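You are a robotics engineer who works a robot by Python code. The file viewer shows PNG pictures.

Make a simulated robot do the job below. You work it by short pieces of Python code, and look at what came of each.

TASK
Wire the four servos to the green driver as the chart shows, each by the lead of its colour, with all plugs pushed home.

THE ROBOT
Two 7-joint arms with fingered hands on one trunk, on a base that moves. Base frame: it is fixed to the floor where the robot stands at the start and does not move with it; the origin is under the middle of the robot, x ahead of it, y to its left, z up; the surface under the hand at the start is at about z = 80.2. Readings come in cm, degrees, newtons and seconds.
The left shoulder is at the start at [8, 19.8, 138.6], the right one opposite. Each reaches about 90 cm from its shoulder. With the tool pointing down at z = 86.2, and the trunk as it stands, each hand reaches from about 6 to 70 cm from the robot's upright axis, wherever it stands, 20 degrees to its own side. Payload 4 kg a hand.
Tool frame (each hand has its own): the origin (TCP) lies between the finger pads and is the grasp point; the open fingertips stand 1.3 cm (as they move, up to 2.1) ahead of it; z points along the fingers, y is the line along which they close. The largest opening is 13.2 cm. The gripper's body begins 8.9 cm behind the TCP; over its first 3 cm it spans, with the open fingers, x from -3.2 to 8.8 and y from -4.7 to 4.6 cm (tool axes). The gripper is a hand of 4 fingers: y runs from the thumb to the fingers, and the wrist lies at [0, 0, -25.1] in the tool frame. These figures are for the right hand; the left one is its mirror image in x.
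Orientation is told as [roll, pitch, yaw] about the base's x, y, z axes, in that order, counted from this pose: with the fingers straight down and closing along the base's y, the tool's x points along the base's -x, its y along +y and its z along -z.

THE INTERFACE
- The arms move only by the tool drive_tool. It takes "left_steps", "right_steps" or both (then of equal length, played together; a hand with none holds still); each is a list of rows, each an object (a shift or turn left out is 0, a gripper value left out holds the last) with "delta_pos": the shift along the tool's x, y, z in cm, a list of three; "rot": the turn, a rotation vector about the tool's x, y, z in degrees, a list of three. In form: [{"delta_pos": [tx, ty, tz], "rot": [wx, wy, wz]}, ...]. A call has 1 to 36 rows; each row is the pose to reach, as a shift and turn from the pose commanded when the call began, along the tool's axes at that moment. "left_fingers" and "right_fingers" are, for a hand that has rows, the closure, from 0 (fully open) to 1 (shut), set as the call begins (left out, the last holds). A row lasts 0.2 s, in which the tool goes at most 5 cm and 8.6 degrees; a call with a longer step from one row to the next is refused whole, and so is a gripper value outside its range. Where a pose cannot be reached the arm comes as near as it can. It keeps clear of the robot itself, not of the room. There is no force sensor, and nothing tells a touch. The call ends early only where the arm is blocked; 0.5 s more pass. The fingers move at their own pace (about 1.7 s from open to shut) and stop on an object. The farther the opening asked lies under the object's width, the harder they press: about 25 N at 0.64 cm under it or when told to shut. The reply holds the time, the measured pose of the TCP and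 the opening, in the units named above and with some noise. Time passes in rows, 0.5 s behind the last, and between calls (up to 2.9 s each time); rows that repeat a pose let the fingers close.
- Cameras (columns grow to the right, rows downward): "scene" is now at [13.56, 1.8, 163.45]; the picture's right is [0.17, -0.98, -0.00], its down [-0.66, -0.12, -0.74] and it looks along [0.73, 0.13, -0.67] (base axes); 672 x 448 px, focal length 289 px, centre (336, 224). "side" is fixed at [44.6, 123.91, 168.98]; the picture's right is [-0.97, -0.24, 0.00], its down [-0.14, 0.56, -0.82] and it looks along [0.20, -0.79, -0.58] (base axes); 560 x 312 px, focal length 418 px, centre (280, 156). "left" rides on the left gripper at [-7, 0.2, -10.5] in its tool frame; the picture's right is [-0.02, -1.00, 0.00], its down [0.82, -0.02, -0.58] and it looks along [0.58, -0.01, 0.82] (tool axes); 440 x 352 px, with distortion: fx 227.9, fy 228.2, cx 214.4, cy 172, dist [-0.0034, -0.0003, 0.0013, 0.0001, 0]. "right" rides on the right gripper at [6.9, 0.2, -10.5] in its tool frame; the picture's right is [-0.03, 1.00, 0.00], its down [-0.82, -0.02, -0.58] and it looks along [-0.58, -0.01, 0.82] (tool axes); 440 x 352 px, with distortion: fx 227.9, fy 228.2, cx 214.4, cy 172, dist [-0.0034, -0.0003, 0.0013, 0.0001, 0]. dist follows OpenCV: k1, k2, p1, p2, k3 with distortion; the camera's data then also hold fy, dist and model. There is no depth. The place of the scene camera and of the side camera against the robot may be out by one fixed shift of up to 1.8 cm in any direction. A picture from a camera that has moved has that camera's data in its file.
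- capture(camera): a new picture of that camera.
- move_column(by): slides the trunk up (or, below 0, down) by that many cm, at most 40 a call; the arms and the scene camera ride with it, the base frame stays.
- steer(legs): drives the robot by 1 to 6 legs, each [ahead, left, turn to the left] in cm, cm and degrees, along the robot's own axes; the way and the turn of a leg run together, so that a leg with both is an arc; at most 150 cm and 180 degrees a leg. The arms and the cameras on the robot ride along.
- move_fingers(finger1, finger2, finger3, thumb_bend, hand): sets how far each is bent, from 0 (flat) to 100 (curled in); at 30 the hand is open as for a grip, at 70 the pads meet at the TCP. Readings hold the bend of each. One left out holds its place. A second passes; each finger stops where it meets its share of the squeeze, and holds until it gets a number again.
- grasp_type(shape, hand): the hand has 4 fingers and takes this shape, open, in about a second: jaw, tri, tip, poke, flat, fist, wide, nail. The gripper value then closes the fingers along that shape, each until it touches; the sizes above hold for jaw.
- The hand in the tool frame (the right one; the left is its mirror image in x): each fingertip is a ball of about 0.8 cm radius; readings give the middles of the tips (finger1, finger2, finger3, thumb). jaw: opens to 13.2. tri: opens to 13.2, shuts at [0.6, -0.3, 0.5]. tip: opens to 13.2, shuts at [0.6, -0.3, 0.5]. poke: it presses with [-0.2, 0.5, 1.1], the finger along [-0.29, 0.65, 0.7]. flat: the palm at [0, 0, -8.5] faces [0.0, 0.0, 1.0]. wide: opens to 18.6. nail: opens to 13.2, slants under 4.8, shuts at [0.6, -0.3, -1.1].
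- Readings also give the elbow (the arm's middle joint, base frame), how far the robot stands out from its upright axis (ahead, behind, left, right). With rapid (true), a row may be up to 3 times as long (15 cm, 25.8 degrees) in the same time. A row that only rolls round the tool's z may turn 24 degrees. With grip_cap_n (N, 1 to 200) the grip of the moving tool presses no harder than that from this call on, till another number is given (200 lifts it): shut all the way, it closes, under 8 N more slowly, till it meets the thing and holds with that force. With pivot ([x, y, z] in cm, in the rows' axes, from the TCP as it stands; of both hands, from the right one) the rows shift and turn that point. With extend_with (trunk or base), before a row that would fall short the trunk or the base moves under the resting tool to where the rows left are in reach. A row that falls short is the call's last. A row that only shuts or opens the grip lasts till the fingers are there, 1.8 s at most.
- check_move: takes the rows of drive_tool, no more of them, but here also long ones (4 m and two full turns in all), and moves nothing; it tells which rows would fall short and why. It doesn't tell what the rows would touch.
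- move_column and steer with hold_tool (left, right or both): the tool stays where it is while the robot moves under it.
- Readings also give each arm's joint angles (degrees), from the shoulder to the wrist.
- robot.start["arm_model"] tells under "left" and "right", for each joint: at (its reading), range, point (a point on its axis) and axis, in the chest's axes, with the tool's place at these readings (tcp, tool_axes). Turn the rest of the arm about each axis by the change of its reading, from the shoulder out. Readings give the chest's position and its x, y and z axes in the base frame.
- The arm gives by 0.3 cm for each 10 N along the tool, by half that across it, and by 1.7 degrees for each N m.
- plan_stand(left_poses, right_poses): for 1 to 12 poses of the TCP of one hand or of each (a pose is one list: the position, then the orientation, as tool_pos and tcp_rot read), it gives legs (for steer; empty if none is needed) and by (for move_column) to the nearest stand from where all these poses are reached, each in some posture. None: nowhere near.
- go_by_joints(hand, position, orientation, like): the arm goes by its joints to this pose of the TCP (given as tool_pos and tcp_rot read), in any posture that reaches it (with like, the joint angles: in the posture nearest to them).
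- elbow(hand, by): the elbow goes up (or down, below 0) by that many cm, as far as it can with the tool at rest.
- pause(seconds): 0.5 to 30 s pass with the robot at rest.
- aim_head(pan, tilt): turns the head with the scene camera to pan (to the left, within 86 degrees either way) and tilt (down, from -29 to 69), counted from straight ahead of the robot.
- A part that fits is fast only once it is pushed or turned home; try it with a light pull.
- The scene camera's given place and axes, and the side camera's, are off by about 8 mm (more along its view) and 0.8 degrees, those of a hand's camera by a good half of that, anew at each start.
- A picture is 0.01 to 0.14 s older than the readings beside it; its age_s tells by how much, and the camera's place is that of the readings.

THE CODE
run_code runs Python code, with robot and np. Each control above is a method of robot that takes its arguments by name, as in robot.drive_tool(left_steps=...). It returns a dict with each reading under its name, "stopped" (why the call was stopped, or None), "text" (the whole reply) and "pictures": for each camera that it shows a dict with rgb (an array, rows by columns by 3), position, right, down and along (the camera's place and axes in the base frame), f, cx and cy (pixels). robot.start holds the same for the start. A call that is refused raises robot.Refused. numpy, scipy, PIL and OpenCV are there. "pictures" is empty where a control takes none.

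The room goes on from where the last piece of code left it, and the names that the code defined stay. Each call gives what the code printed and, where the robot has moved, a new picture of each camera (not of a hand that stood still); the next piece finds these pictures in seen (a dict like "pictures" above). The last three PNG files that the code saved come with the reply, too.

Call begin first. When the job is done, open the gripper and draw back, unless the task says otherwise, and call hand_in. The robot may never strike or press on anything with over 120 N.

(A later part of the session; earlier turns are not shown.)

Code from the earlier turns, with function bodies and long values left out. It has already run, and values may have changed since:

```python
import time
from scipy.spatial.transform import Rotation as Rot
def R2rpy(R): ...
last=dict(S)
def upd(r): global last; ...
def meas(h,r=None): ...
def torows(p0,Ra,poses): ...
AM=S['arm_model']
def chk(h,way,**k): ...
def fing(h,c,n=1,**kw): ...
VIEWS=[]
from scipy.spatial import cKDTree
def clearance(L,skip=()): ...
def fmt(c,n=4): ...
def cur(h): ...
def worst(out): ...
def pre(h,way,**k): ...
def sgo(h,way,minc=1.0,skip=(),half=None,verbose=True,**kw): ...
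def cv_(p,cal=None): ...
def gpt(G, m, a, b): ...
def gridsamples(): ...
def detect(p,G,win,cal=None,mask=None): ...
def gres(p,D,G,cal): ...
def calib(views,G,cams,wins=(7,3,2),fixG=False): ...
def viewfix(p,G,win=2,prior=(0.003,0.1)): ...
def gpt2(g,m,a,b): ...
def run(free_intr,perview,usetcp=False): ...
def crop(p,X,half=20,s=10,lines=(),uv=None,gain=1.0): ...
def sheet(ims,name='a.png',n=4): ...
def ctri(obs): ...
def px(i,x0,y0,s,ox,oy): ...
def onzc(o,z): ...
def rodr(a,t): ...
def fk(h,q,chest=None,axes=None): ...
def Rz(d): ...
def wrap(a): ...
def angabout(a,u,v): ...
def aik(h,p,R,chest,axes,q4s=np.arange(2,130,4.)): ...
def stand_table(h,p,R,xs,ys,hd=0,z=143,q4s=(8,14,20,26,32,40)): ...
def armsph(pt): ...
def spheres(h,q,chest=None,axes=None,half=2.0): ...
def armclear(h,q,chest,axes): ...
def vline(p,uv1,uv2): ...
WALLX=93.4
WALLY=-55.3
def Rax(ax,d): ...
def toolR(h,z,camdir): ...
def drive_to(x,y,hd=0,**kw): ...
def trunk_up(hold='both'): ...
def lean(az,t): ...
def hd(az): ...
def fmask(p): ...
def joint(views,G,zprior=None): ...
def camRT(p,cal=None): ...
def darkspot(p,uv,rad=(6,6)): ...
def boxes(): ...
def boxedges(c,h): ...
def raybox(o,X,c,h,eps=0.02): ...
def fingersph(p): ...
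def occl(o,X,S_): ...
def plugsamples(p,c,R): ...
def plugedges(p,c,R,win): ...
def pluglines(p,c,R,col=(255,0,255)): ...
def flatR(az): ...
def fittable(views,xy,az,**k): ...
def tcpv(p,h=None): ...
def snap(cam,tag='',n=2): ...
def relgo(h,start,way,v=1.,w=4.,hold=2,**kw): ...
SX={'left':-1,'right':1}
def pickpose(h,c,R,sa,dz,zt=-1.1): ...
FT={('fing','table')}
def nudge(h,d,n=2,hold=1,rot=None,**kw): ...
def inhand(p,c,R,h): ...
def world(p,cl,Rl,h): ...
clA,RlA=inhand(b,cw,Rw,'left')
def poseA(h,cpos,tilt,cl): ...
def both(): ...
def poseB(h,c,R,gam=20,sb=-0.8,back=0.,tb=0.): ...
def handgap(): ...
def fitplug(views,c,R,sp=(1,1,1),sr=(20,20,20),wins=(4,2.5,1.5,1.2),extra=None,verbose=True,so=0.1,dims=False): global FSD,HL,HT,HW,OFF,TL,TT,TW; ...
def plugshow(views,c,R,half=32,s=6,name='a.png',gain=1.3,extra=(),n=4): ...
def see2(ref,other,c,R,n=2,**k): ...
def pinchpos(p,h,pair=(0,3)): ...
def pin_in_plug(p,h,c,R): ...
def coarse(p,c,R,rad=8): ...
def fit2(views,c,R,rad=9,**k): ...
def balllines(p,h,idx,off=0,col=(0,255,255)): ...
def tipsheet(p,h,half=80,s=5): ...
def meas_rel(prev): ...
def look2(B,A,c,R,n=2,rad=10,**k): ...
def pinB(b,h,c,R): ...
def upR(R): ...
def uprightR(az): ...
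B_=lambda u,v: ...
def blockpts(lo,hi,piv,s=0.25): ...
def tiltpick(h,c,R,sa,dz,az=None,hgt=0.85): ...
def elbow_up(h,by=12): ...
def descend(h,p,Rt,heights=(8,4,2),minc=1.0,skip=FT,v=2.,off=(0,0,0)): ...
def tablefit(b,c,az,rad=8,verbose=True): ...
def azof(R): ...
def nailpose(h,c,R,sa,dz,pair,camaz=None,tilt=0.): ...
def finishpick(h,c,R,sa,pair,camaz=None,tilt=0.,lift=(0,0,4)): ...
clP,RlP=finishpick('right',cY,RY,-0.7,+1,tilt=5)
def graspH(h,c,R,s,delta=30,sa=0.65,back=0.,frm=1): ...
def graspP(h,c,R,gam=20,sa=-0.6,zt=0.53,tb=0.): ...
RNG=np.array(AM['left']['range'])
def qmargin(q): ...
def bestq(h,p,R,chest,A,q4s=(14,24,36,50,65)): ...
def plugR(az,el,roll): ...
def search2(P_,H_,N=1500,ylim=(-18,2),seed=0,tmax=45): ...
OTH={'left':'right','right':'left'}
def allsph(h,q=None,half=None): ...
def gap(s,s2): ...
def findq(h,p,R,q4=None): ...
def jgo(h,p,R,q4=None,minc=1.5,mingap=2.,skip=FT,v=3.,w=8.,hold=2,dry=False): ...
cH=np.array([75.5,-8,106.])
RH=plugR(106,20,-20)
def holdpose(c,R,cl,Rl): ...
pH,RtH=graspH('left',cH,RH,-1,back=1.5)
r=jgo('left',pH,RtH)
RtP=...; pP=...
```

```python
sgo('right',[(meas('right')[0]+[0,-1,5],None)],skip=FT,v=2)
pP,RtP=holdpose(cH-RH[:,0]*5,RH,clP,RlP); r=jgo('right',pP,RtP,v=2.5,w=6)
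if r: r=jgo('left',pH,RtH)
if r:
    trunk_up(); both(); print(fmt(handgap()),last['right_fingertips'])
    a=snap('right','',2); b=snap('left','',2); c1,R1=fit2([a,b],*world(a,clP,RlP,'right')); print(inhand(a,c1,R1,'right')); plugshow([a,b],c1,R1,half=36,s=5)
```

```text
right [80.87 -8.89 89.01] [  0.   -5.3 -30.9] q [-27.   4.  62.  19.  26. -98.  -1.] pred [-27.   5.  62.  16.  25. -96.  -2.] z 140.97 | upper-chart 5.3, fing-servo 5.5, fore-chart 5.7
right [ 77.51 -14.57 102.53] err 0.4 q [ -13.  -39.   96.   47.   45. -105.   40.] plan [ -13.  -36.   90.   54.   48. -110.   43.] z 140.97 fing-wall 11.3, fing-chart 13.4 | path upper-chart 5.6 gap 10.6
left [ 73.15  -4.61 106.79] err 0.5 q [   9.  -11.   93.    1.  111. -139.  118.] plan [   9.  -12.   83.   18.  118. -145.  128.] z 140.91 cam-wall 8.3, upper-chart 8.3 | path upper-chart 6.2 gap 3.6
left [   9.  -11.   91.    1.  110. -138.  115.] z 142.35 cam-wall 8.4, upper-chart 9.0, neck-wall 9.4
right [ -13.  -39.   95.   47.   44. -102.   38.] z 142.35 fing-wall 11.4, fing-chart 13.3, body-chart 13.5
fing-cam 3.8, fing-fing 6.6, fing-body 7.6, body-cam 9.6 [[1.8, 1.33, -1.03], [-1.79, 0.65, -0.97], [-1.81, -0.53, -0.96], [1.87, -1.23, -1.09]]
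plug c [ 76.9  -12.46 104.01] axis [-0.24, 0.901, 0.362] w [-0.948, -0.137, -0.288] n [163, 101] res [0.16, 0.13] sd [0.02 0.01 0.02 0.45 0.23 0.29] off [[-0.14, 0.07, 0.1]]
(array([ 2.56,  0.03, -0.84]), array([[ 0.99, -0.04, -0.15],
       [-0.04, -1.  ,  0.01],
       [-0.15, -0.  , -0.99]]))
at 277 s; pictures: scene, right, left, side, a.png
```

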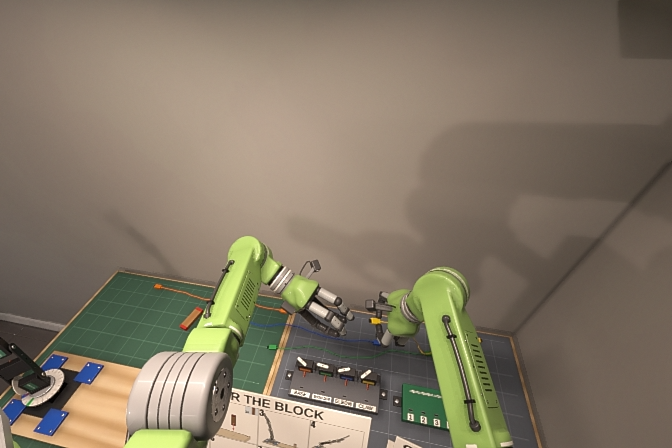

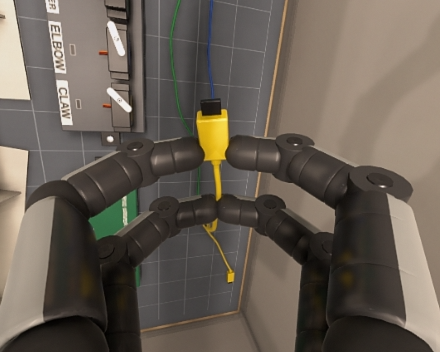

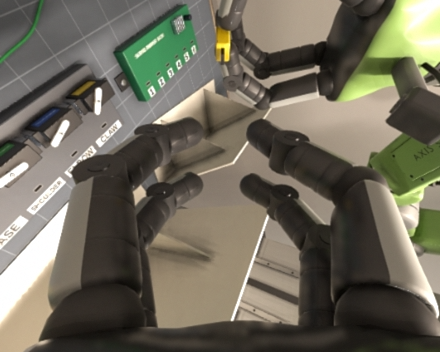

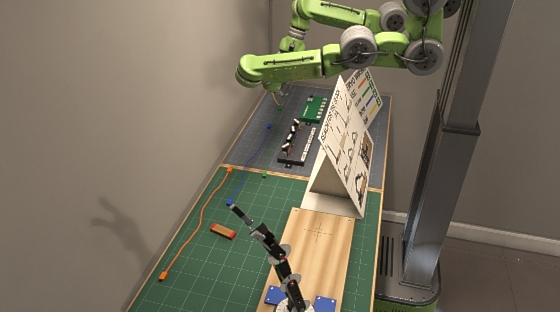

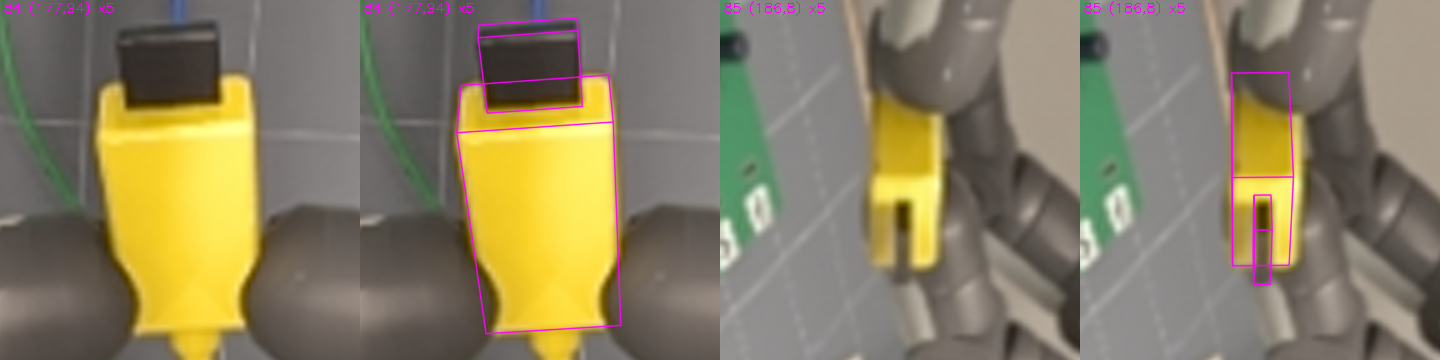

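```python
YO={'right':0.06,'left':-0.07}
def pinloc(h,zt=0.53): return np.array([1.8*SX[h],YO[h],zt])
def dock(holder,taker,c,R,gfun,backs=(2.0,0.7,0,0,0,0),mover=None,tol=(0.08,0.1,0.1),verbose=True):
    "gfun(c,R,back) gives the taker's wanted pose; returns last views and plug pose (taker's view frame)"
    mover=mover or taker; b,a,c,R=look2(taker,holder,c,R)
    for k,back in enumerate(backs):
        pw,Rw=gfun(c,R,back); pw=pw-Rw@np.array([0,YO[taker],0]); pt,Rt=tcpv(b)
        e=R.T@((pw+Rw@pinloc(taker))-(pt+Rt@pinloc(taker))); ang=Rot.from_matrix(Rw@Rt.T).as_rotvec(degrees=True)
        if back==0 and np.all(np.abs(e)<tol): break
        if back==0 and k>0 and backs[k-1]==0: Rw=Rt; pw=pt+R@e*0.85
        if mover==taker:
            relgo(taker,(pt,Rt),[(pw,Rw)],v=0.7,w=3); c2,R2=c,R
        else:
            D=Rt@Rw.T; T=lambda x: pt+D@(x-pw); ph,Rh=tcpv(a); ph=ph-OFF[1]
            relgo(holder,(ph,Rh),[(T(ph),D@Rh)],v=0.7,w=3); c2,R2=T(c),D@R
        b,a,c,R=look2(taker,holder,c2,R2)
        if verbose: print(' back',back,'pinch',R.T@(b[taker+'_p']+b[taker+'_R']@pinloc(taker)-c),'held',inhand(a,c+OFF[1],R,holder)[0])
    return b,a,c,R
b,a,c1,R1=dock('right','left',c1,R1,lambda c,R,back:graspH('left',c,R,-1,back=back),backs=(3,1.2),mover='right')
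print(fmt(handgap())); both(); plugshow([b,a],c1,R1,half=50,s=4)
```

```text
back 3 pinch [3.58 0.11 0.09] held [ 2.56  0.03 -0.84]
 back 1.2 pinch [1.45 0.18 0.01] held [ 3.19  0.05 -1.03]
fing-fing 1.5, fing-cam 2.4, fing-body 4.1, body-cam 6.1
left [   9.  -12.   94.    1.  112. -140.  118.] z 140.72 cam-wall 8.3, upper-chart 8.3, fore-chart 8.7
right [ -22.  -37.   89.   60.   43. -109.   50.] z 140.72 fing-chart 11.6, body-chart 11.9, fore-chart 12.9
at 281 s; pictures: scene, right, side, a.png
```

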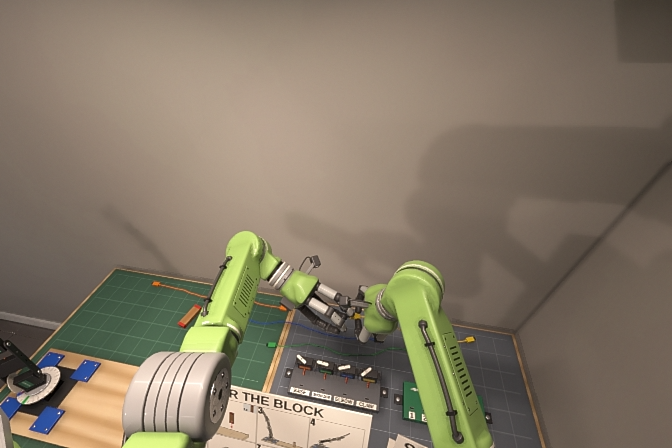

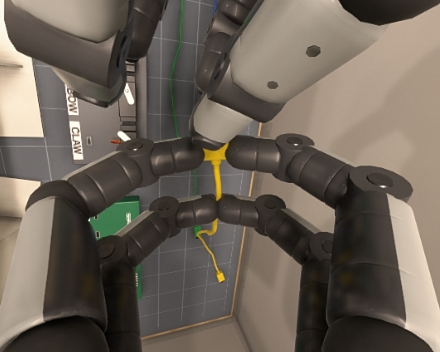

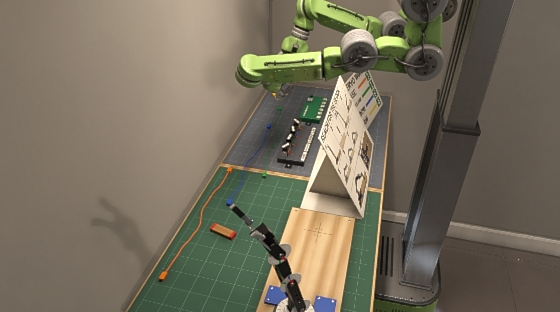

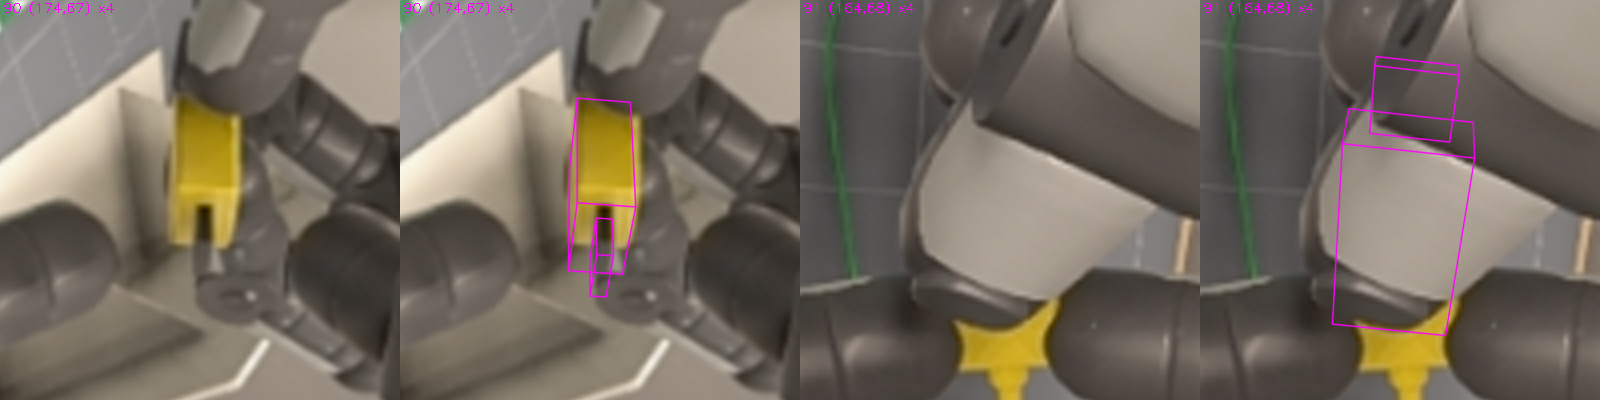

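```python
def look1(taker,holder,cl,Rl,rad=5,sr=1.0):
    a=snap(holder,'',1); b=snap(taker,'',2); pm,Rm=meas(holder); a[holder+'_p']=(a[holder+'_p']+pm)/2
    b[holder+'_p'],b[holder+'_R']=a[holder+'_p'],a[holder+'_R']
    c0,Ra=world(a,cl,Rl,holder); c=coarse(b,c0,Ra,rad); c,R=fitplug([b],c,Ra,sp=(.09,.09,.09),sr=(sr,sr,sr),wins=(2.5,1.5,1.2),verbose=False)
    return b,a,c,R,c-c0
def dock(holder,taker,cl,Rl,gfun,backs=(2.0,0.7,0,0,0,0),mover=None,tol=(0.08,0.1,0.1),zt=0.53):
    mover=mover or taker; b,a,c,R,d=look1(taker,holder,cl,Rl)
    for k,back in enumerate(backs):
        pw,Rw=gfun(c,R,back); pw=pw-Rw@np.array([0,YO[taker],0]); pt,Rt=tcpv(b)
        e=R.T@((pw+Rw@pinloc(taker,zt))-(pt+Rt@pinloc(taker,zt)))
        if back==0 and np.all(np.abs(e)<tol): break
        if back==0 and k>0 and backs[k-1]==0: Rw=Rt; pw=pt+R@e*0.8
        if mover==taker: relgo(taker,(pt,Rt),[(pw,Rw)],v=0.7,w=3)
        else:
            D=Rt@Rw.T; ph,Rh=a[holder+'_p']+d,a[holder+'_R']; relgo(holder,(ph,Rh),[(pt+D@(ph-pw),D@Rh)],v=0.7,w=3)
        b,a,c,R,d=look1(taker,holder,cl,Rl)
        print(' back',back,'pinch',R.T@(b[taker+'_p']+b[taker+'_R']@pinloc(taker,zt)-c),'vis-kin',d)
    return b,a,c,R
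clP,RlP=np.array([2.56,0.03,-0.84]),inhand(VIEWS[88] if VIEWS[88]['cam']=='right' else VIEWS[89],c1,R1,'right')[1]
a0=VIEWS[84]; cc,RR=fit2([a0,VIEWS[85]],*world(a0,clP,np.array([[.99,-.04,-.15],[-.04,-1,.01],[-.15,0,-.99]])@np.eye(3),'right')); clP,RlP=inhand(a0,cc,Rot.from_matrix(RR).as_matrix(),'right')
b,a,c1,R1=dock('right','left',clP,RlP,lambda c,R,back:graspH('left',c,R,-1,back=back),backs=(0.5,0,0,0,0),mover='right')
print(fmt(handgap())); plugshow([b],c1,R1,half=50,s=5,extra=[balllines(b,'left',(0,3))])
```

```text
plug c [ 76.91 -12.46 103.99] axis [-0.24, 0.903, 0.363] w [-0.949, -0.136, -0.288] n [163, 103] res [0.16, 0.13] sd [0.02 0.01 0.02 0.45 0.23 0.29] off [[-0.15, 0.06, 0.1]]
 back 0.5 pinch [ 1.04  0.06 -0.05] vis-kin [-0.    0.12  0.28]
 back 0 pinch [ 0.76 -0.15  0.11] vis-kin [-0.03  0.02  0.15]
 back 0 pinch [ 0.58  0.09 -0.12] vis-kin [-0.03  0.12  0.37]
 back 0 pinch [ 0.7  -0.22  0.02] vis-kin [-0.09  0.03  0.1 ]
 back 0 pinch [0.6  0.14 0.04] vis-kin [-0.04  0.05  0.19]
fing-fing 0.3, fing-cam 2.4, fing-body 3.5, body-cam 5.1
at 290 s; pictures: scene, right, side, a.png
```

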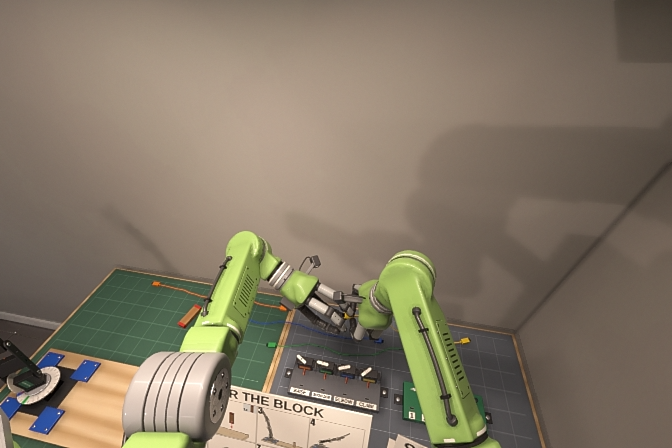

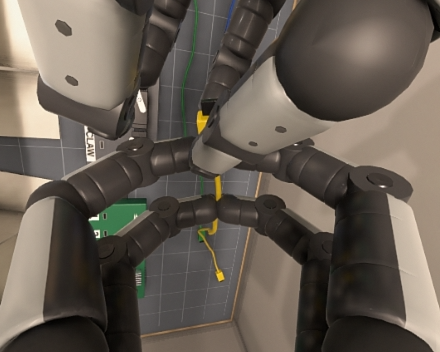

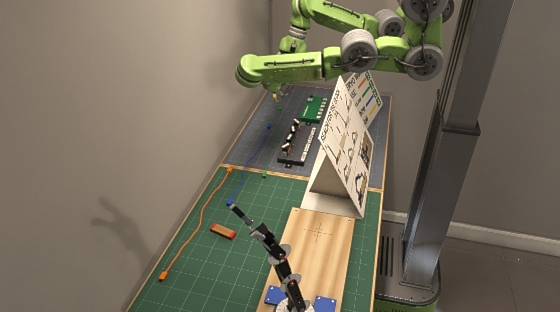

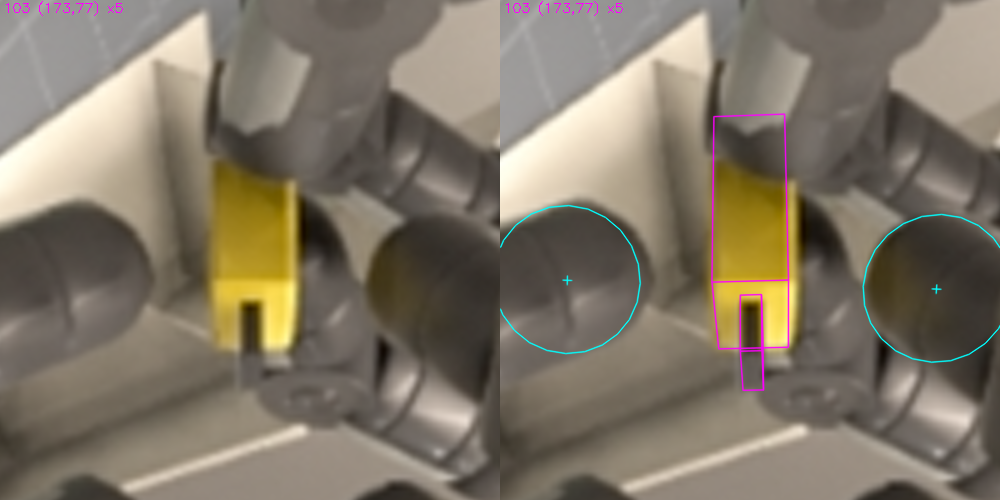

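```python
fing('left',0.96,grip_cap_n=200); upd(robot.pause(seconds=0.8)); print(last['left_fingertips'],last['right_fingertips'])
b1=snap('left','',2)
fing('right',0.72); upd(robot.pause(seconds=0.6)); print(last['left_fingertips'],last['right_fingertips'])
b2=snap('left','',2); c1,R1=fit2([b2],c1,R1,sp=(.15,.15,.15),sr=(4,4,8)); clH,RlH=inhand(b2,c1,R1,'left'); print(clH,RlH.round(2).tolist(),'pinch',R1.T@(pinchpos(b2,'left')-c1))
sheet([crop(b1,c1,45,5,gain=1.3),crop(b2,c1,45,5,gain=1.3),crop(b2,c1,45,5,[pluglines(b2,c1,R1)],gain=1.3)])
```

```text
[[-1.85, 1.02, 0.45], [1.8, 0.59, 0.27], [1.77, -0.61, 0.32], [-1.76, -1.0, 0.5]] [[1.8, 1.33, -1.03], [-1.79, 0.65, -0.97], [-1.81, -0.53, -0.96], [1.87, -1.23, -1.09]]
[[-1.81, 0.94, 0.5], [1.85, 0.56, 0.4], [1.79, -0.56, 0.4], [-1.74, -1.08, 0.48]] [[1.77, 2.6, -1.21], [-1.75, 2.67, -1.19], [-1.84, -2.57, -1.09], [1.82, -2.53, -1.14]]
plug c [ 74.92  -6.27 106.63] axis [-0.196, 0.91, 0.365] w [-0.954, -0.091, -0.284] n [114] res [0.26] sd [0.05 0.06 0.01 0.61 0.29 0.7 ] off []
[-2.16 -0.16  1.05] [[0.44, 0.9, -0.01], [0.0, -0.02, -1.0], [-0.9, 0.44, -0.01]] pinch [ 0.68  0.09 -0.09]
at 298 s; pictures: scene, right, left, side, a.png
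```

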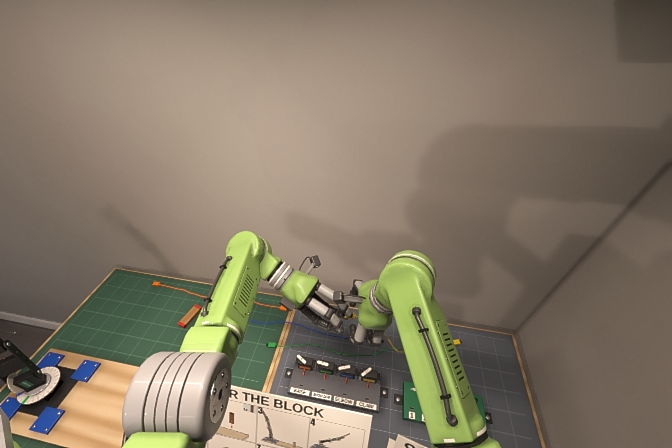

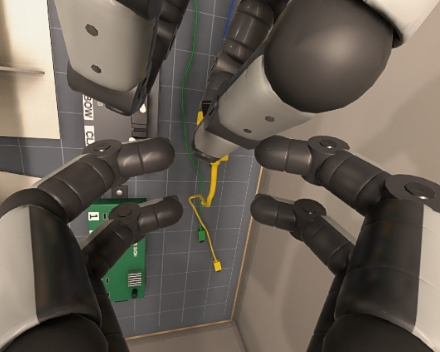

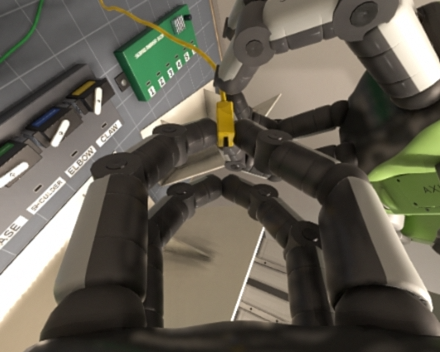

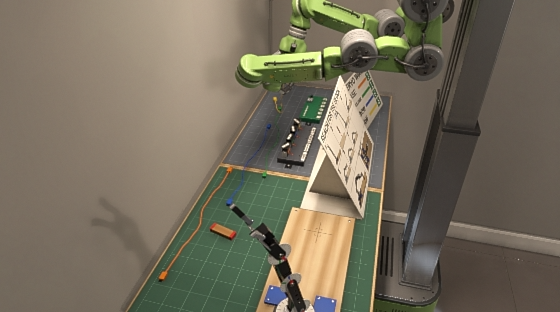

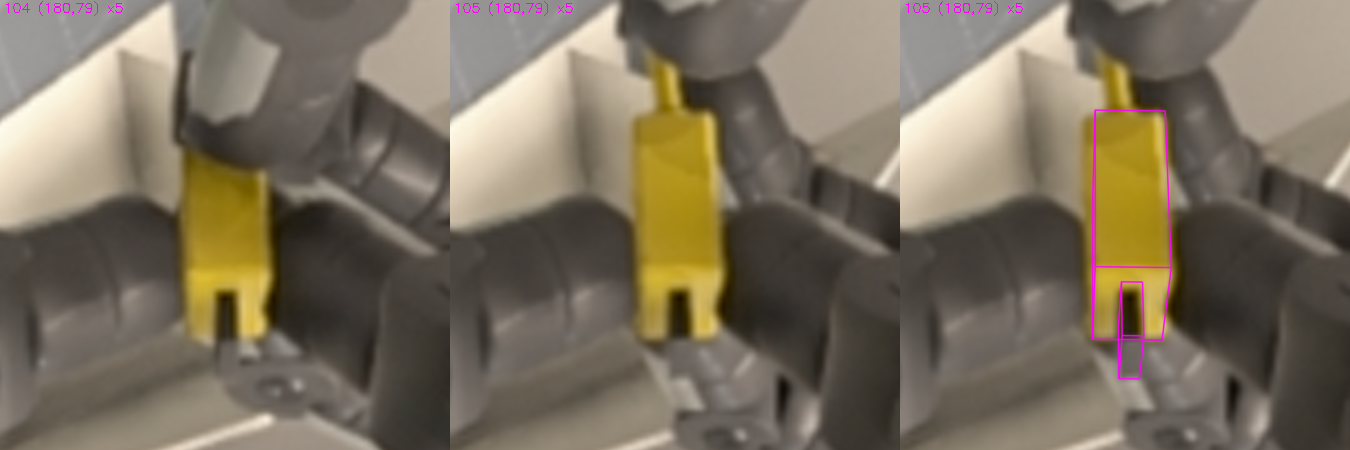

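```python
HT=0.435; HW=0.665; TT=0.115
c1,R1=fit2([b2],c1,R1,sp=(.15,.15,.15),sr=(4,4,8)); clH,RlH=inhand(b2,c1,R1,'left')
def swing(P_,c,R,g0,g1,back,zt0=-1.1,zt1=0.53,n=5):
    way=[]
    for k in range(1,n+1):
        f=k/n; way.append(graspP(P_,c,R,g0+(g1-g0)*f,-0.6-back,zt0+(zt1-zt0)*min(1,f*2),0.35*(1-f)))
    return way
nudge('right',-R1[:,0]*1.6+R1[:,2]*1.0,n=3)
upd(robot.grasp_type(shape='tip',hand='right')); fing('right',0.72)
way=swing('right',c1,R1,85,20,1.6,0.53,0.53); o=pre('right',way); so=allsph('left'); print([round(gap(allsph('right',q),so),1) for q,e,c in o]); print(chk('right',way))
sgo('right',way,v=1.5,w=6,hold=2); both()
b,a,c1,R1=look2('right','left',c1,R1); print(R1.T@(pinchpos(b,'right')-c1),inhand(a,c1+OFF[1],R1,'left')[0]); plugshow([b,a],c1,R1,half=40,s=5)
```

```text
plug c [ 74.9   -6.29 106.56] axis [-0.224, 0.897, 0.381] w [-0.947, -0.108, -0.302] n [106] res [0.22] sd [0.05 0.06 0.01 0.62 0.24 0.72] off []
pre right ikerr 0.00 q [   5.    1.   50.   20.  135. -129.    9.] upper-chart2 5.4, fore-chart2 5.8, neck-wall 9.3, fore-wall 10.1, body-wall 10.6
[2.4, 2.3, 2.2, 2.2, 2.2, 2.2, 2.2, 2.2, 2.2, 2.2, 2.3]
every row is in reach
right [ 76.    -8.37 104.03] [101.3  72.3  18.1] q [   5.    0.   52.   18.  135. -128.    9.] pred [   5.    1.   50.   20.  135. -129.    9.] z 140.69 | upper-chart2 5.4, fore-chart2 5.8, neck-wall 9.6
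left [   9.  -12.   94.    1.  112. -140.  118.] z 140.69 upper-chart 8.3, cam-wall 8.3, fore-chart 8.7
right [   5.    0.   52.   18.  135. -128.    9.] z 140.69 upper-chart2 5.4, fore-chart2 5.8, neck-wall 9.6
[-1.92 -0.28  0.27] [-2.13 -0.08  1.22]
at 308 s; pictures: scene, right, side, a.png
```

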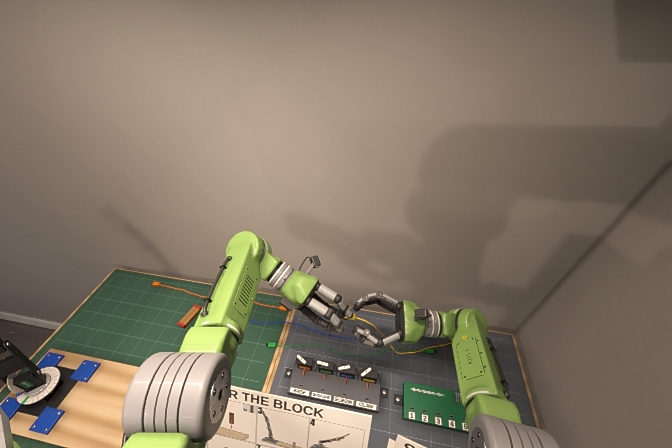

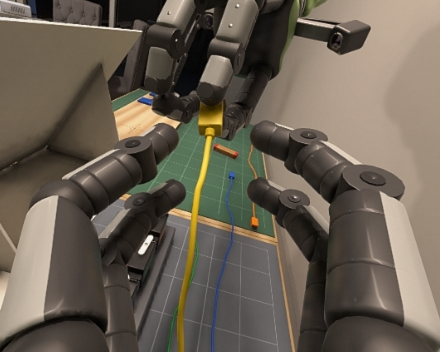

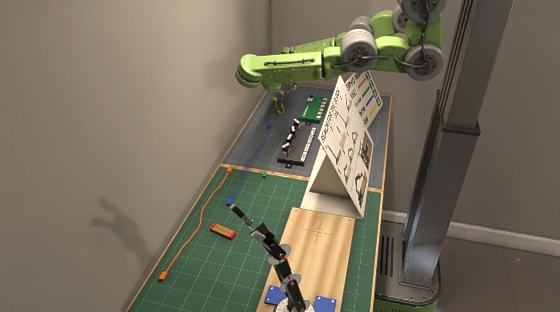

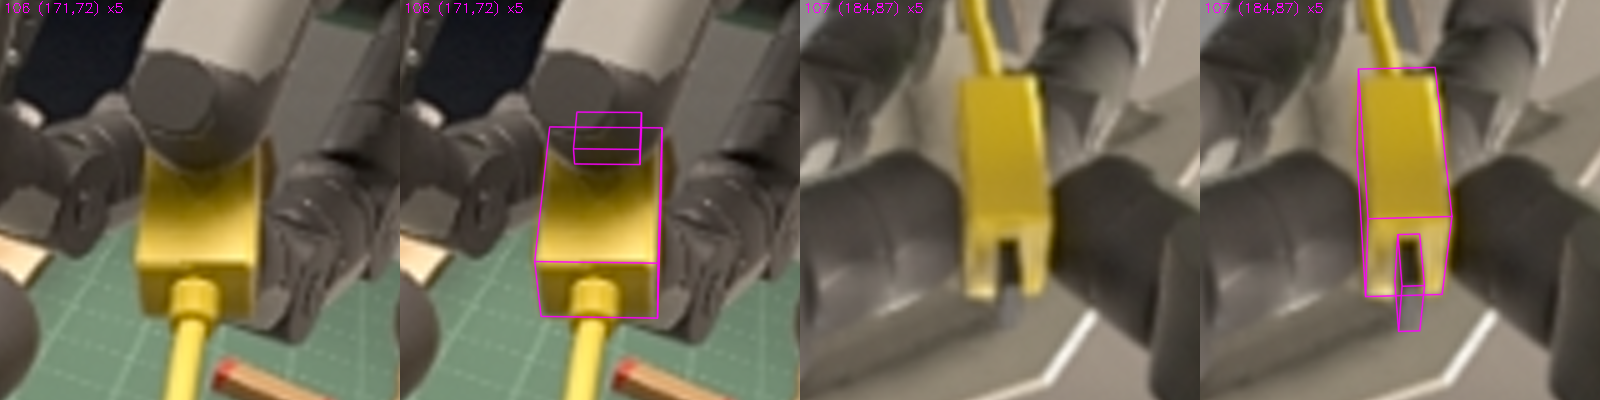

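```python
def dock2(holder,taker,c,R,gfun,backs=(0.6,0,0,0,0),tol=(0.1,0.12,0.09),zt=0.53):
    b,a,c,R=look2(taker,holder,c,R,rad=7)
    for k,back in enumerate(backs):
        pw,Rw=gfun(c,R,back); pw=pw-Rw@np.array([0,YO[taker],0]); pt,Rt=tcpv(b)
        e=R.T@((pw+Rw@pinloc(taker,zt))-(pt+Rt@pinloc(taker,zt)))
        if back==0 and np.all(np.abs(e)<tol): break
        if back==0 and k>0 and backs[k-1]==0: Rw=Rt; pw=pt+R@e*0.75
        relgo(taker,(pt,Rt),[(pw,Rw)],v=0.7,w=3); b,a,c,R=look2(taker,holder,c,R,rad=7)
        print(' back',back,'pinch',R.T@(b[taker+'_p']+b[taker+'_R']@pinloc(taker,zt)-c),'held',inhand(a,c+OFF[1],R,holder)[0],'off',OFF[1])
    return b,a,c,R
fing('right',0.82)
b,a,c1,R1=dock2('left','right',c1,R1,lambda c,R,back:graspP('right',c,R,20,-0.6-back))
print((R1.T@b['right_R']).round(2).tolist(),fmt(handgap())); plugshow([b,a],c1,R1,half=40,s=5,extra=[balllines(b,'right',(0,3))])
```

```text
back 0.6 pinch [-1.37  0.05  0.11] held [-2.19 -0.05  1.1 ] off [-0.08 -0.14  0.28]
 back 0 pinch [-0.62  0.06 -0.07] held [-2.21 -0.07  1.07] off [-0.15 -0.11  0.3 ]
[[0.33, 0.01, 0.94], [0.03, -1.0, 0.0], [0.94, 0.02, -0.33]] fing-fing 0.7, body-fing 8.7, fing-body 9.1, cam-fing 10.0
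at 311 s; pictures: scene, right, side, a.png
```

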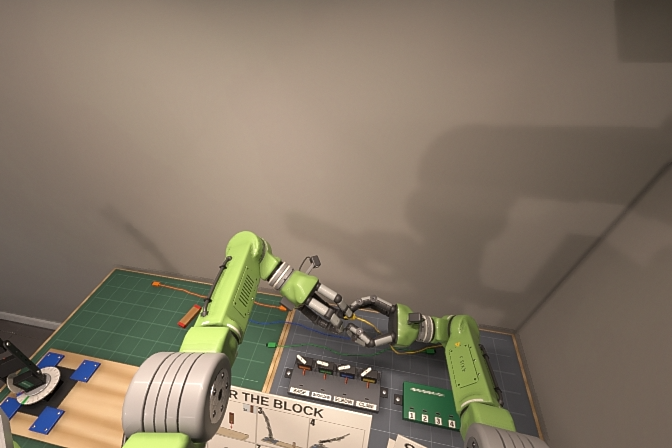

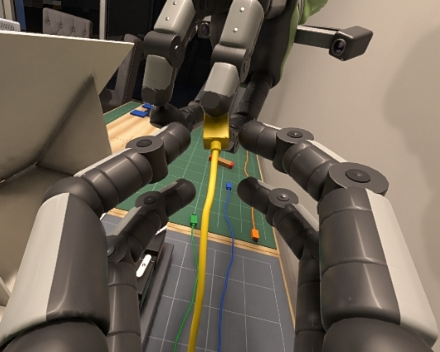

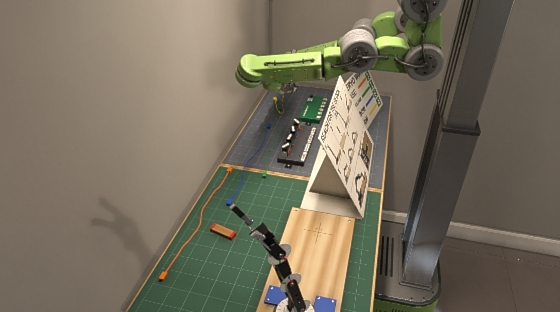

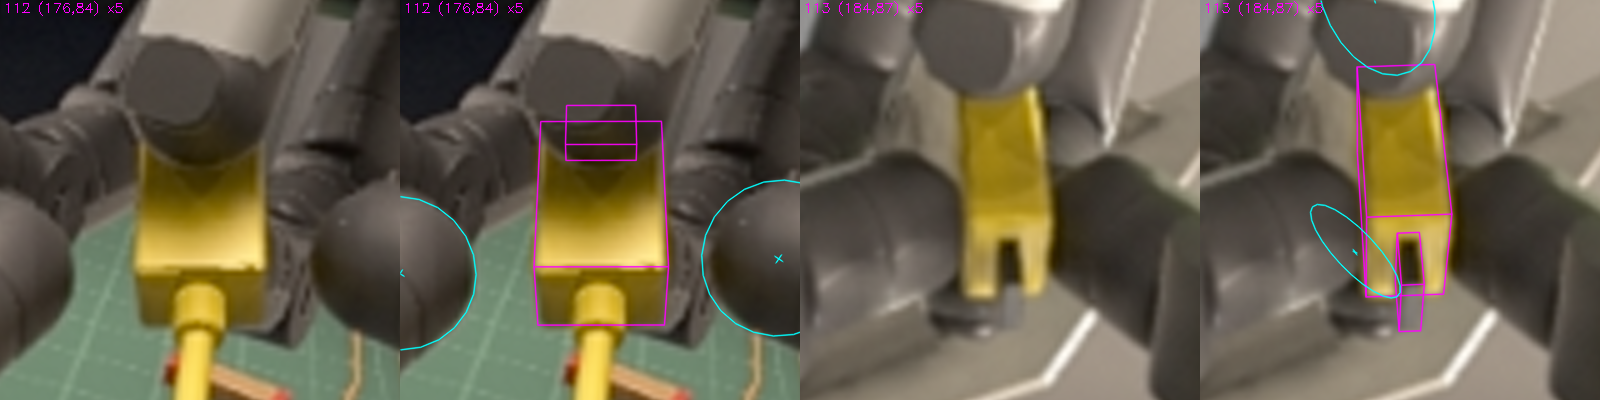

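```python
def circ(p,X,col=(0,255,255),r=0.8):
    o=camRT(p)[1]; d=(X-o)/np.linalg.norm(X-o); e1=np.cross(d,[0.3,0.2,1]);e1/=np.linalg.norm(e1);e2=np.cross(d,e1)
    th=np.linspace(0,2*np.pi,25); C=X+r*(np.outer(np.cos(th),e1)+np.outer(np.sin(th),e2)); return (list(zip(C[:-1],C[1:]))+[(X-.05*e1,X+.05*e1),(X-.05*e2,X+.05*e2)],col)
def ballsheet(b,a,c,R,h,half=44,s=7):
    T=[b[h+'_p']+b[h+'_R']@(b[h+'_tips'][i]+[0,YO[h],0]) for i in (0,3)]; o=OFF[1]
    sheet([crop(b,c,half,s,[pluglines(b,c,R)]+[circ(b,X) for X in T],gain=1.3),crop(a,c+o-R[:,0]*.6,half,s,[pluglines(a,c+o,R)]+[circ(a,X+o) for X in T],gain=1.3)])
ballsheet(b,a,c1,R1,'right')
```

```text
at 311 s; pictures: a.png
```

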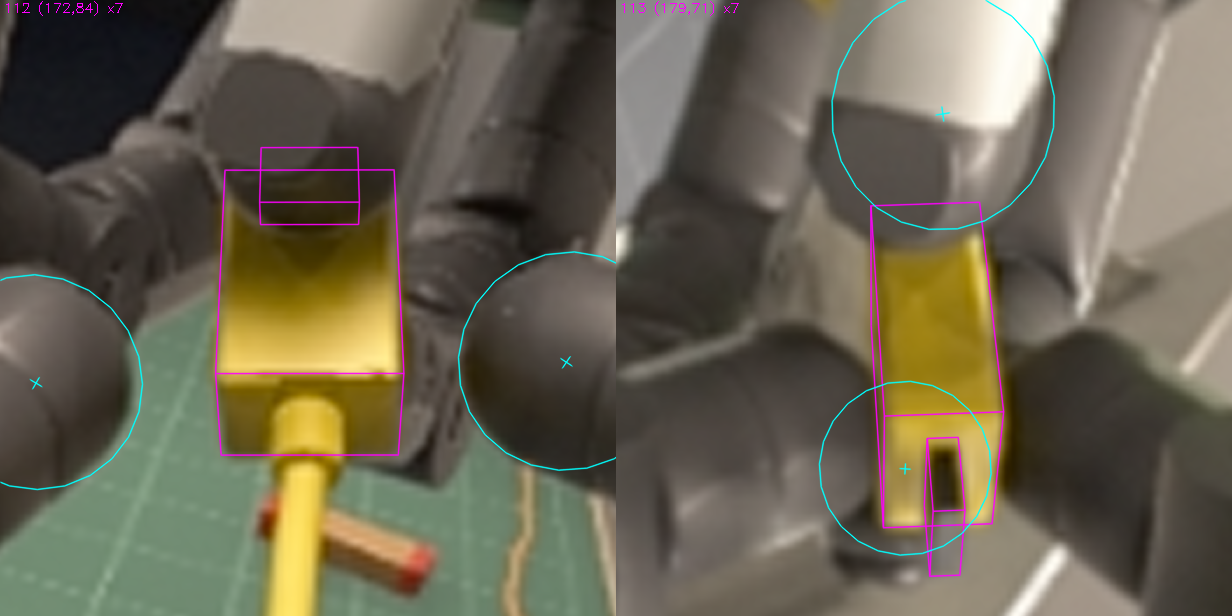

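```python
for vs in ([b,a],[VIEWS[110],VIEWS[111]],[VIEWS[106],VIEWS[107]]):
    cc,RR=fit2(vs,c1,R1,dims=True,so=0.05)
cc,RR=fit2([VIEWS[84],VIEWS[85]],*world(VIEWS[84],clP,RlP,'right'),dims=True,so=0.05)
cc,RR=fit2([VIEWS[31],VIEWS[32]],*world(VIEWS[31],np.array([2.53,-.07,-.71]),RlA,'left'),dims=True,so=0.05)
```

```text
plug c [ 75.12  -6.42 106.46] axis [-0.136, 0.893, 0.428] w [-0.964, -0.019, -0.267] n [92, 89] res [0.16, 0.18] sd [0.04 0.01 0.05 1.18 0.28 0.45] off [[-0.03, 0.01, 0.04]]
dims [1.158, 0.638, 0.416, 0.696, 0.379, 0.108] [0.033, 0.006, 0.013, 0.048, 0.048, 0.011]
plug c [ 75.04  -6.41 106.47] axis [-0.147, 0.887, 0.437] w [-0.963, -0.028, -0.267] n [93, 95] res [0.16, 0.2] sd [0.04 0.01 0.04 0.89 0.26 0.42] off [[0.02, -0.01, -0.0]]
dims [1.159, 0.637, 0.428, 0.691, 0.387, 0.108] [0.019, 0.006, 0.009, 0.047, 0.047, 0.011]
plug c [ 74.96  -6.45 106.38] axis [-0.169, 0.889, 0.425] w [-0.96, -0.051, -0.276] n [100, 125] res [0.16, 0.2] sd [0.04 0.01 0.04 0.72 0.27 0.39] off [[-0.07, 0.02, 0.07]]
dims [1.135, 0.638, 0.434, 0.666, 0.396, 0.101] [0.016, 0.008, 0.007, 0.024, 0.027, 0.011]
plug c [ 76.85 -12.38 104.19] axis [-0.241, 0.912, 0.332] w [-0.944, -0.141, -0.297] n [141, 114] res [0.17, 0.18] sd [0.03 0.01 0.05 0.64 0.44 0.36] off [[-0.06, 0.04, 0.0]]
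dims [1.062, 0.636, 0.447, 0.698, 0.405, 0.105] [0.01, 0.005, 0.005, 0.028, 0.006, 0.007]
plug c [78.95 -8.74 94.94] axis [0.008, 0.859, -0.511] w [-1.0, 0.009, -0.002] n [105, 96] res [0.11, 0.15] sd [0.03 0.01 0.03 0.65 0.29 0.21] off [[-0.17, -0.01, -0.01]]
dims [1.106, 0.645, 0.395, 0.683, 0.39, 0.091] [0.007, 0.004, 0.009, 0.013, 0.008, 0.009]
at 311 s; pictures: none, as the robot has not moved
```

```python
HL,HW,HT,TL,TW,TT=1.1,0.638,0.42,0.68,0.395,0.105
_fit2=fit2
def fit2(views,c,R,rad=9,**k):
    k.setdefault('so',0.07); return _fit2(views,c,R,rad,**k)
b,a,c1,R1=dock2('left','right',c1,R1,lambda c,R,back:graspP('right',c,R,20,-0.6-back),backs=(0,0,0,0))
print(R1.T@(b['right_p']+b['right_R']@pinloc('right')-c1),OFF[1])
fing('right',0.94,grip_cap_n=200); upd(robot.pause(seconds=0.8)); print(last['right_fingertips'],last['left_fingertips'])
b,a,c1,R1=look2('right','left',c1,R1,rad=7); print('closed',R1.T@(pinchpos(b,'right')-c1)); ballsheet(b,a,c1,R1,'right')
```

```text
back 0 pinch [-0.46 -0.06  0.09] held [-2.13 -0.05  1.19] off [-0.01  0.11  0.17]
 back 0 pinch [-0.48 -0.04 -0.04] held [-2.16 -0.04  1.15] off [-0.07  0.13  0.21]
 back 0 pinch [-0.7   0.09  0.01] held [-2.13 -0.05  1.2 ] off [-0.03  0.08  0.15]
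[-0.7   0.09  0.01] [-0.03  0.08  0.15]
[[1.81, 1.33, 0.46], [-1.82, 0.77, 0.29], [-1.81, -0.82, 0.24], [1.81, -1.32, 0.52]] [[-1.8, 1.11, 0.53], [1.77, 0.84, 0.49], [1.75, -0.87, 0.35], [-1.74, -1.09, 0.62]]
closed [-0.66  0.1  -0.06]
at 315 s; pictures: scene, right, side, a.png
```

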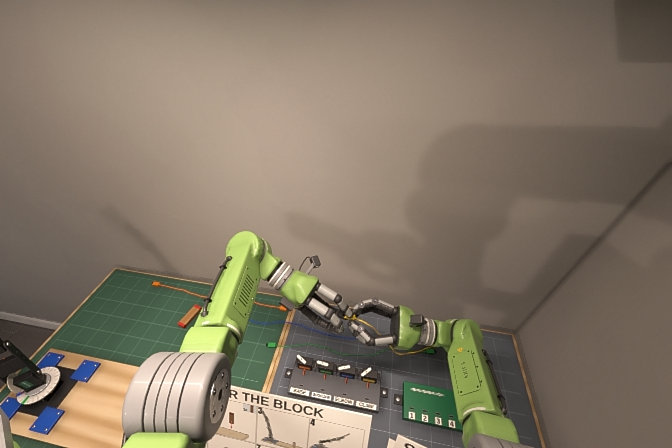

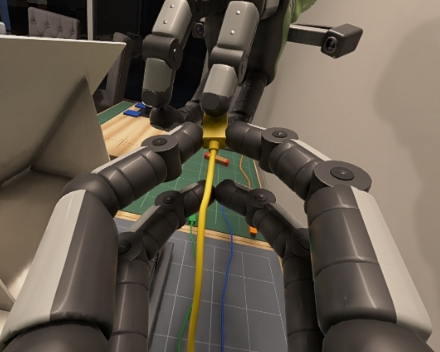

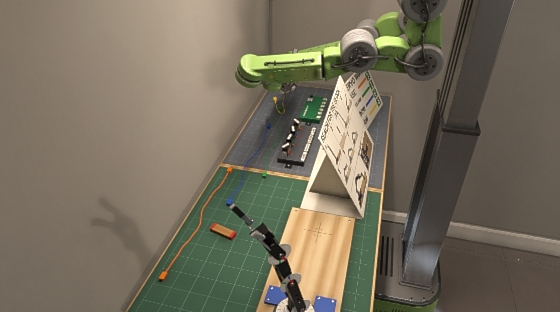

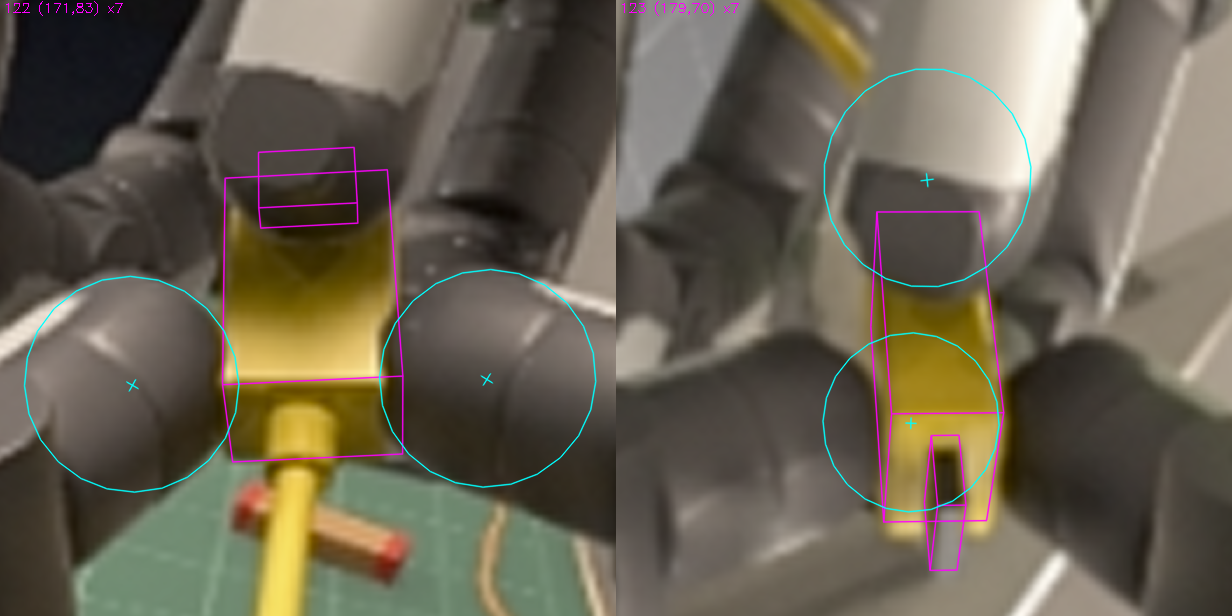

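```python
fing('left',0.7); upd(robot.pause(seconds=0.5)); cl0,Rl0=inhand(b,c1,R1,'right')
nudge('right',-R1[:,0]*2.5,n=3,hold=2); print(last['right_fingertips'])
b=snap('right','',3); a=snap('left','',3); c1,R1=fit2([b,a],*world(b,cl0,Rl0,'right'),sr=(6,8,6)); clB,RlB=inhand(b,c1,R1,'right'); print(clB,RlB.round(3).tolist(),'pinch',R1.T@(pinchpos(b,'right')-c1))
plugshow([b,a],c1,R1,half=30,s=7)
```

```text
[[1.84, 1.23, 0.55], [-1.82, 0.64, 0.27], [-1.79, -0.72, 0.36], [1.81, -1.15, 0.48]]
plug c [ 75.55  -8.67 105.21] axis [-0.1, 0.864, 0.493] w [-0.96, 0.046, -0.275] n [98, 132] res [0.14, 0.2] sd [0.03 0.01 0.03 0.45 0.22 0.48] off [[-0.2, 0.08, 0.28]]
[1.97 0.06 1.31] [[0.394, -0.017, 0.919], [0.054, -0.998, -0.041], [0.918, 0.066, -0.392]] pinch [-0.79 -0.03  0.18]
at 319 s; pictures: scene, right, left, side, a.png
```

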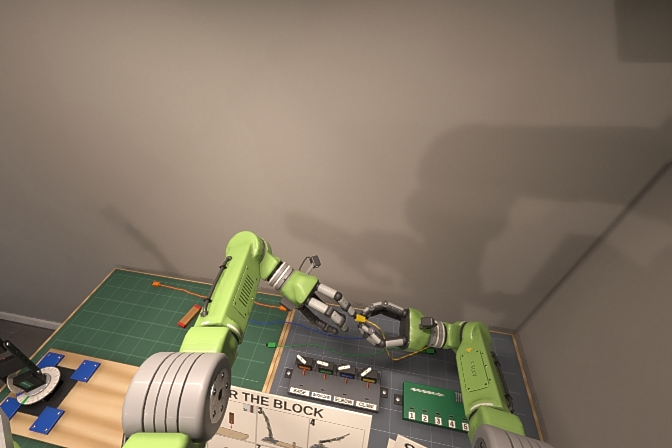

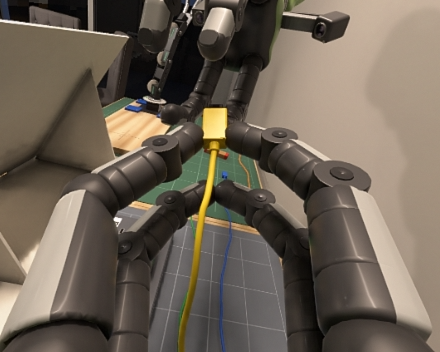

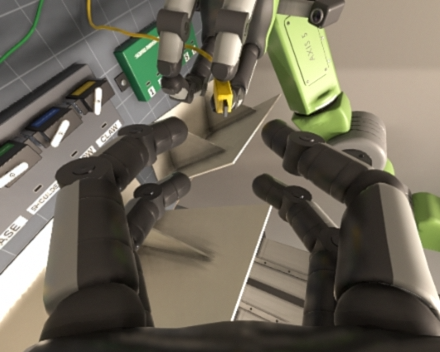

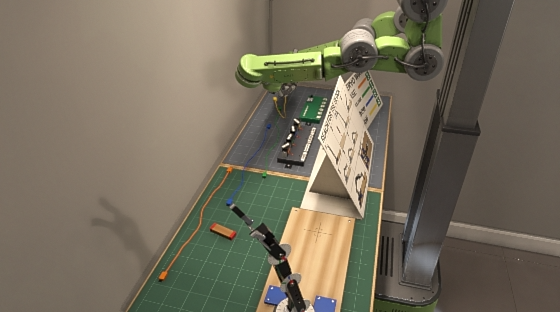

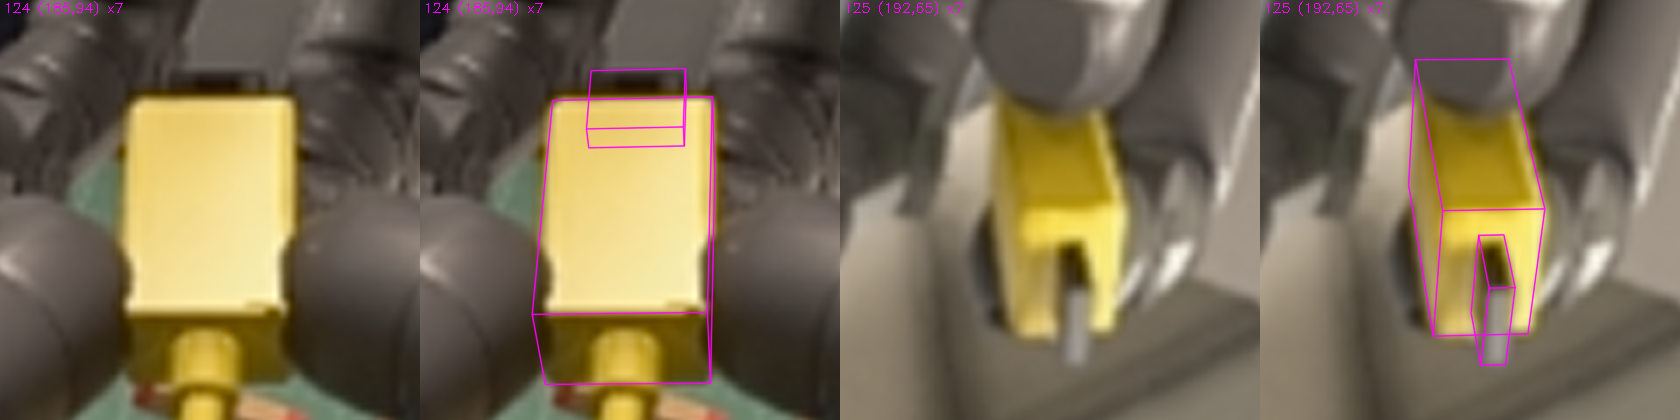

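```python
ANG=-0.82
SOCK={k:np.array([66.13+0.083*i,-13.04+5.82*i,82.38]) for i,k in enumerate(('CL','EL','SH','BASE'))}
for k in range(1,7): SOCK[k]=np.array([66.0-0.045*(k-1),-24.27-3.203*(k-1),82.44])
def insR(flip=1):
    t=hd(ANG)*flip; a=np.array([0,0,-1.]); return np.stack([a,np.cross(t,a),t],1)
def inspose(k,cl,Rl,dz,flip=1,tilt=0.):
    "tool pose with the tongue tip dz above the socket mouth"
    R=Rax('y',-tilt)@insR(flip); c=SOCK[k]+[0,0,dz]-R[:,0]*(HL+TL); return holdpose(c,R,cl,Rl)
gB=22; RlB=np.array([[np.sin(np.radians(gB)),0,np.cos(np.radians(gB))],[0,-1,0],[np.cos(np.radians(gB)),0,-np.sin(np.radians(gB))]])@Rax('z',-2.0)
clB=np.array([1.82,0.06,0.52])+RlB@np.array([0.62,0,0.08]); print(clB,RlB.round(2).tolist())
nudge('right',[1,-3,0],n=2)
jgo('left',[72,12,113],toolR('left',lean(110,35),hd(-30)),q4=30)
p,Rt=inspose('CL',clB,RlB,7); print(R2rpy(Rt)); jgo('right',p+[3,0,3],Rt,v=2,w=6)
both()
```

```text
[2.13 0.08 1.06] [[0.37, 0.01, 0.93], [0.03, -1.0, 0.0], [0.93, 0.03, -0.37]]
NO IK left
[ -2.16 -21.99 179.99]
NOT MOVED right [ -21.  -14.   86.   18.   66. -142.  169.] upper-chart2 5.4, fing-servo 5.7, fore-chart2 5.8, neck-wall 8.4 gap 1.2 z 95..103
left [   9.  -12.   94.    1.  112. -140.  118.] z 140.69 upper-chart 8.2, cam-wall 8.3, fore-chart 8.6
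right [  10.    3.   47.   16.  139. -133.   10.] z 140.69 upper-chart2 5.2, fore-chart2 5.6, fing-wall 10.2
at 320 s; pictures: scene, right, side
```

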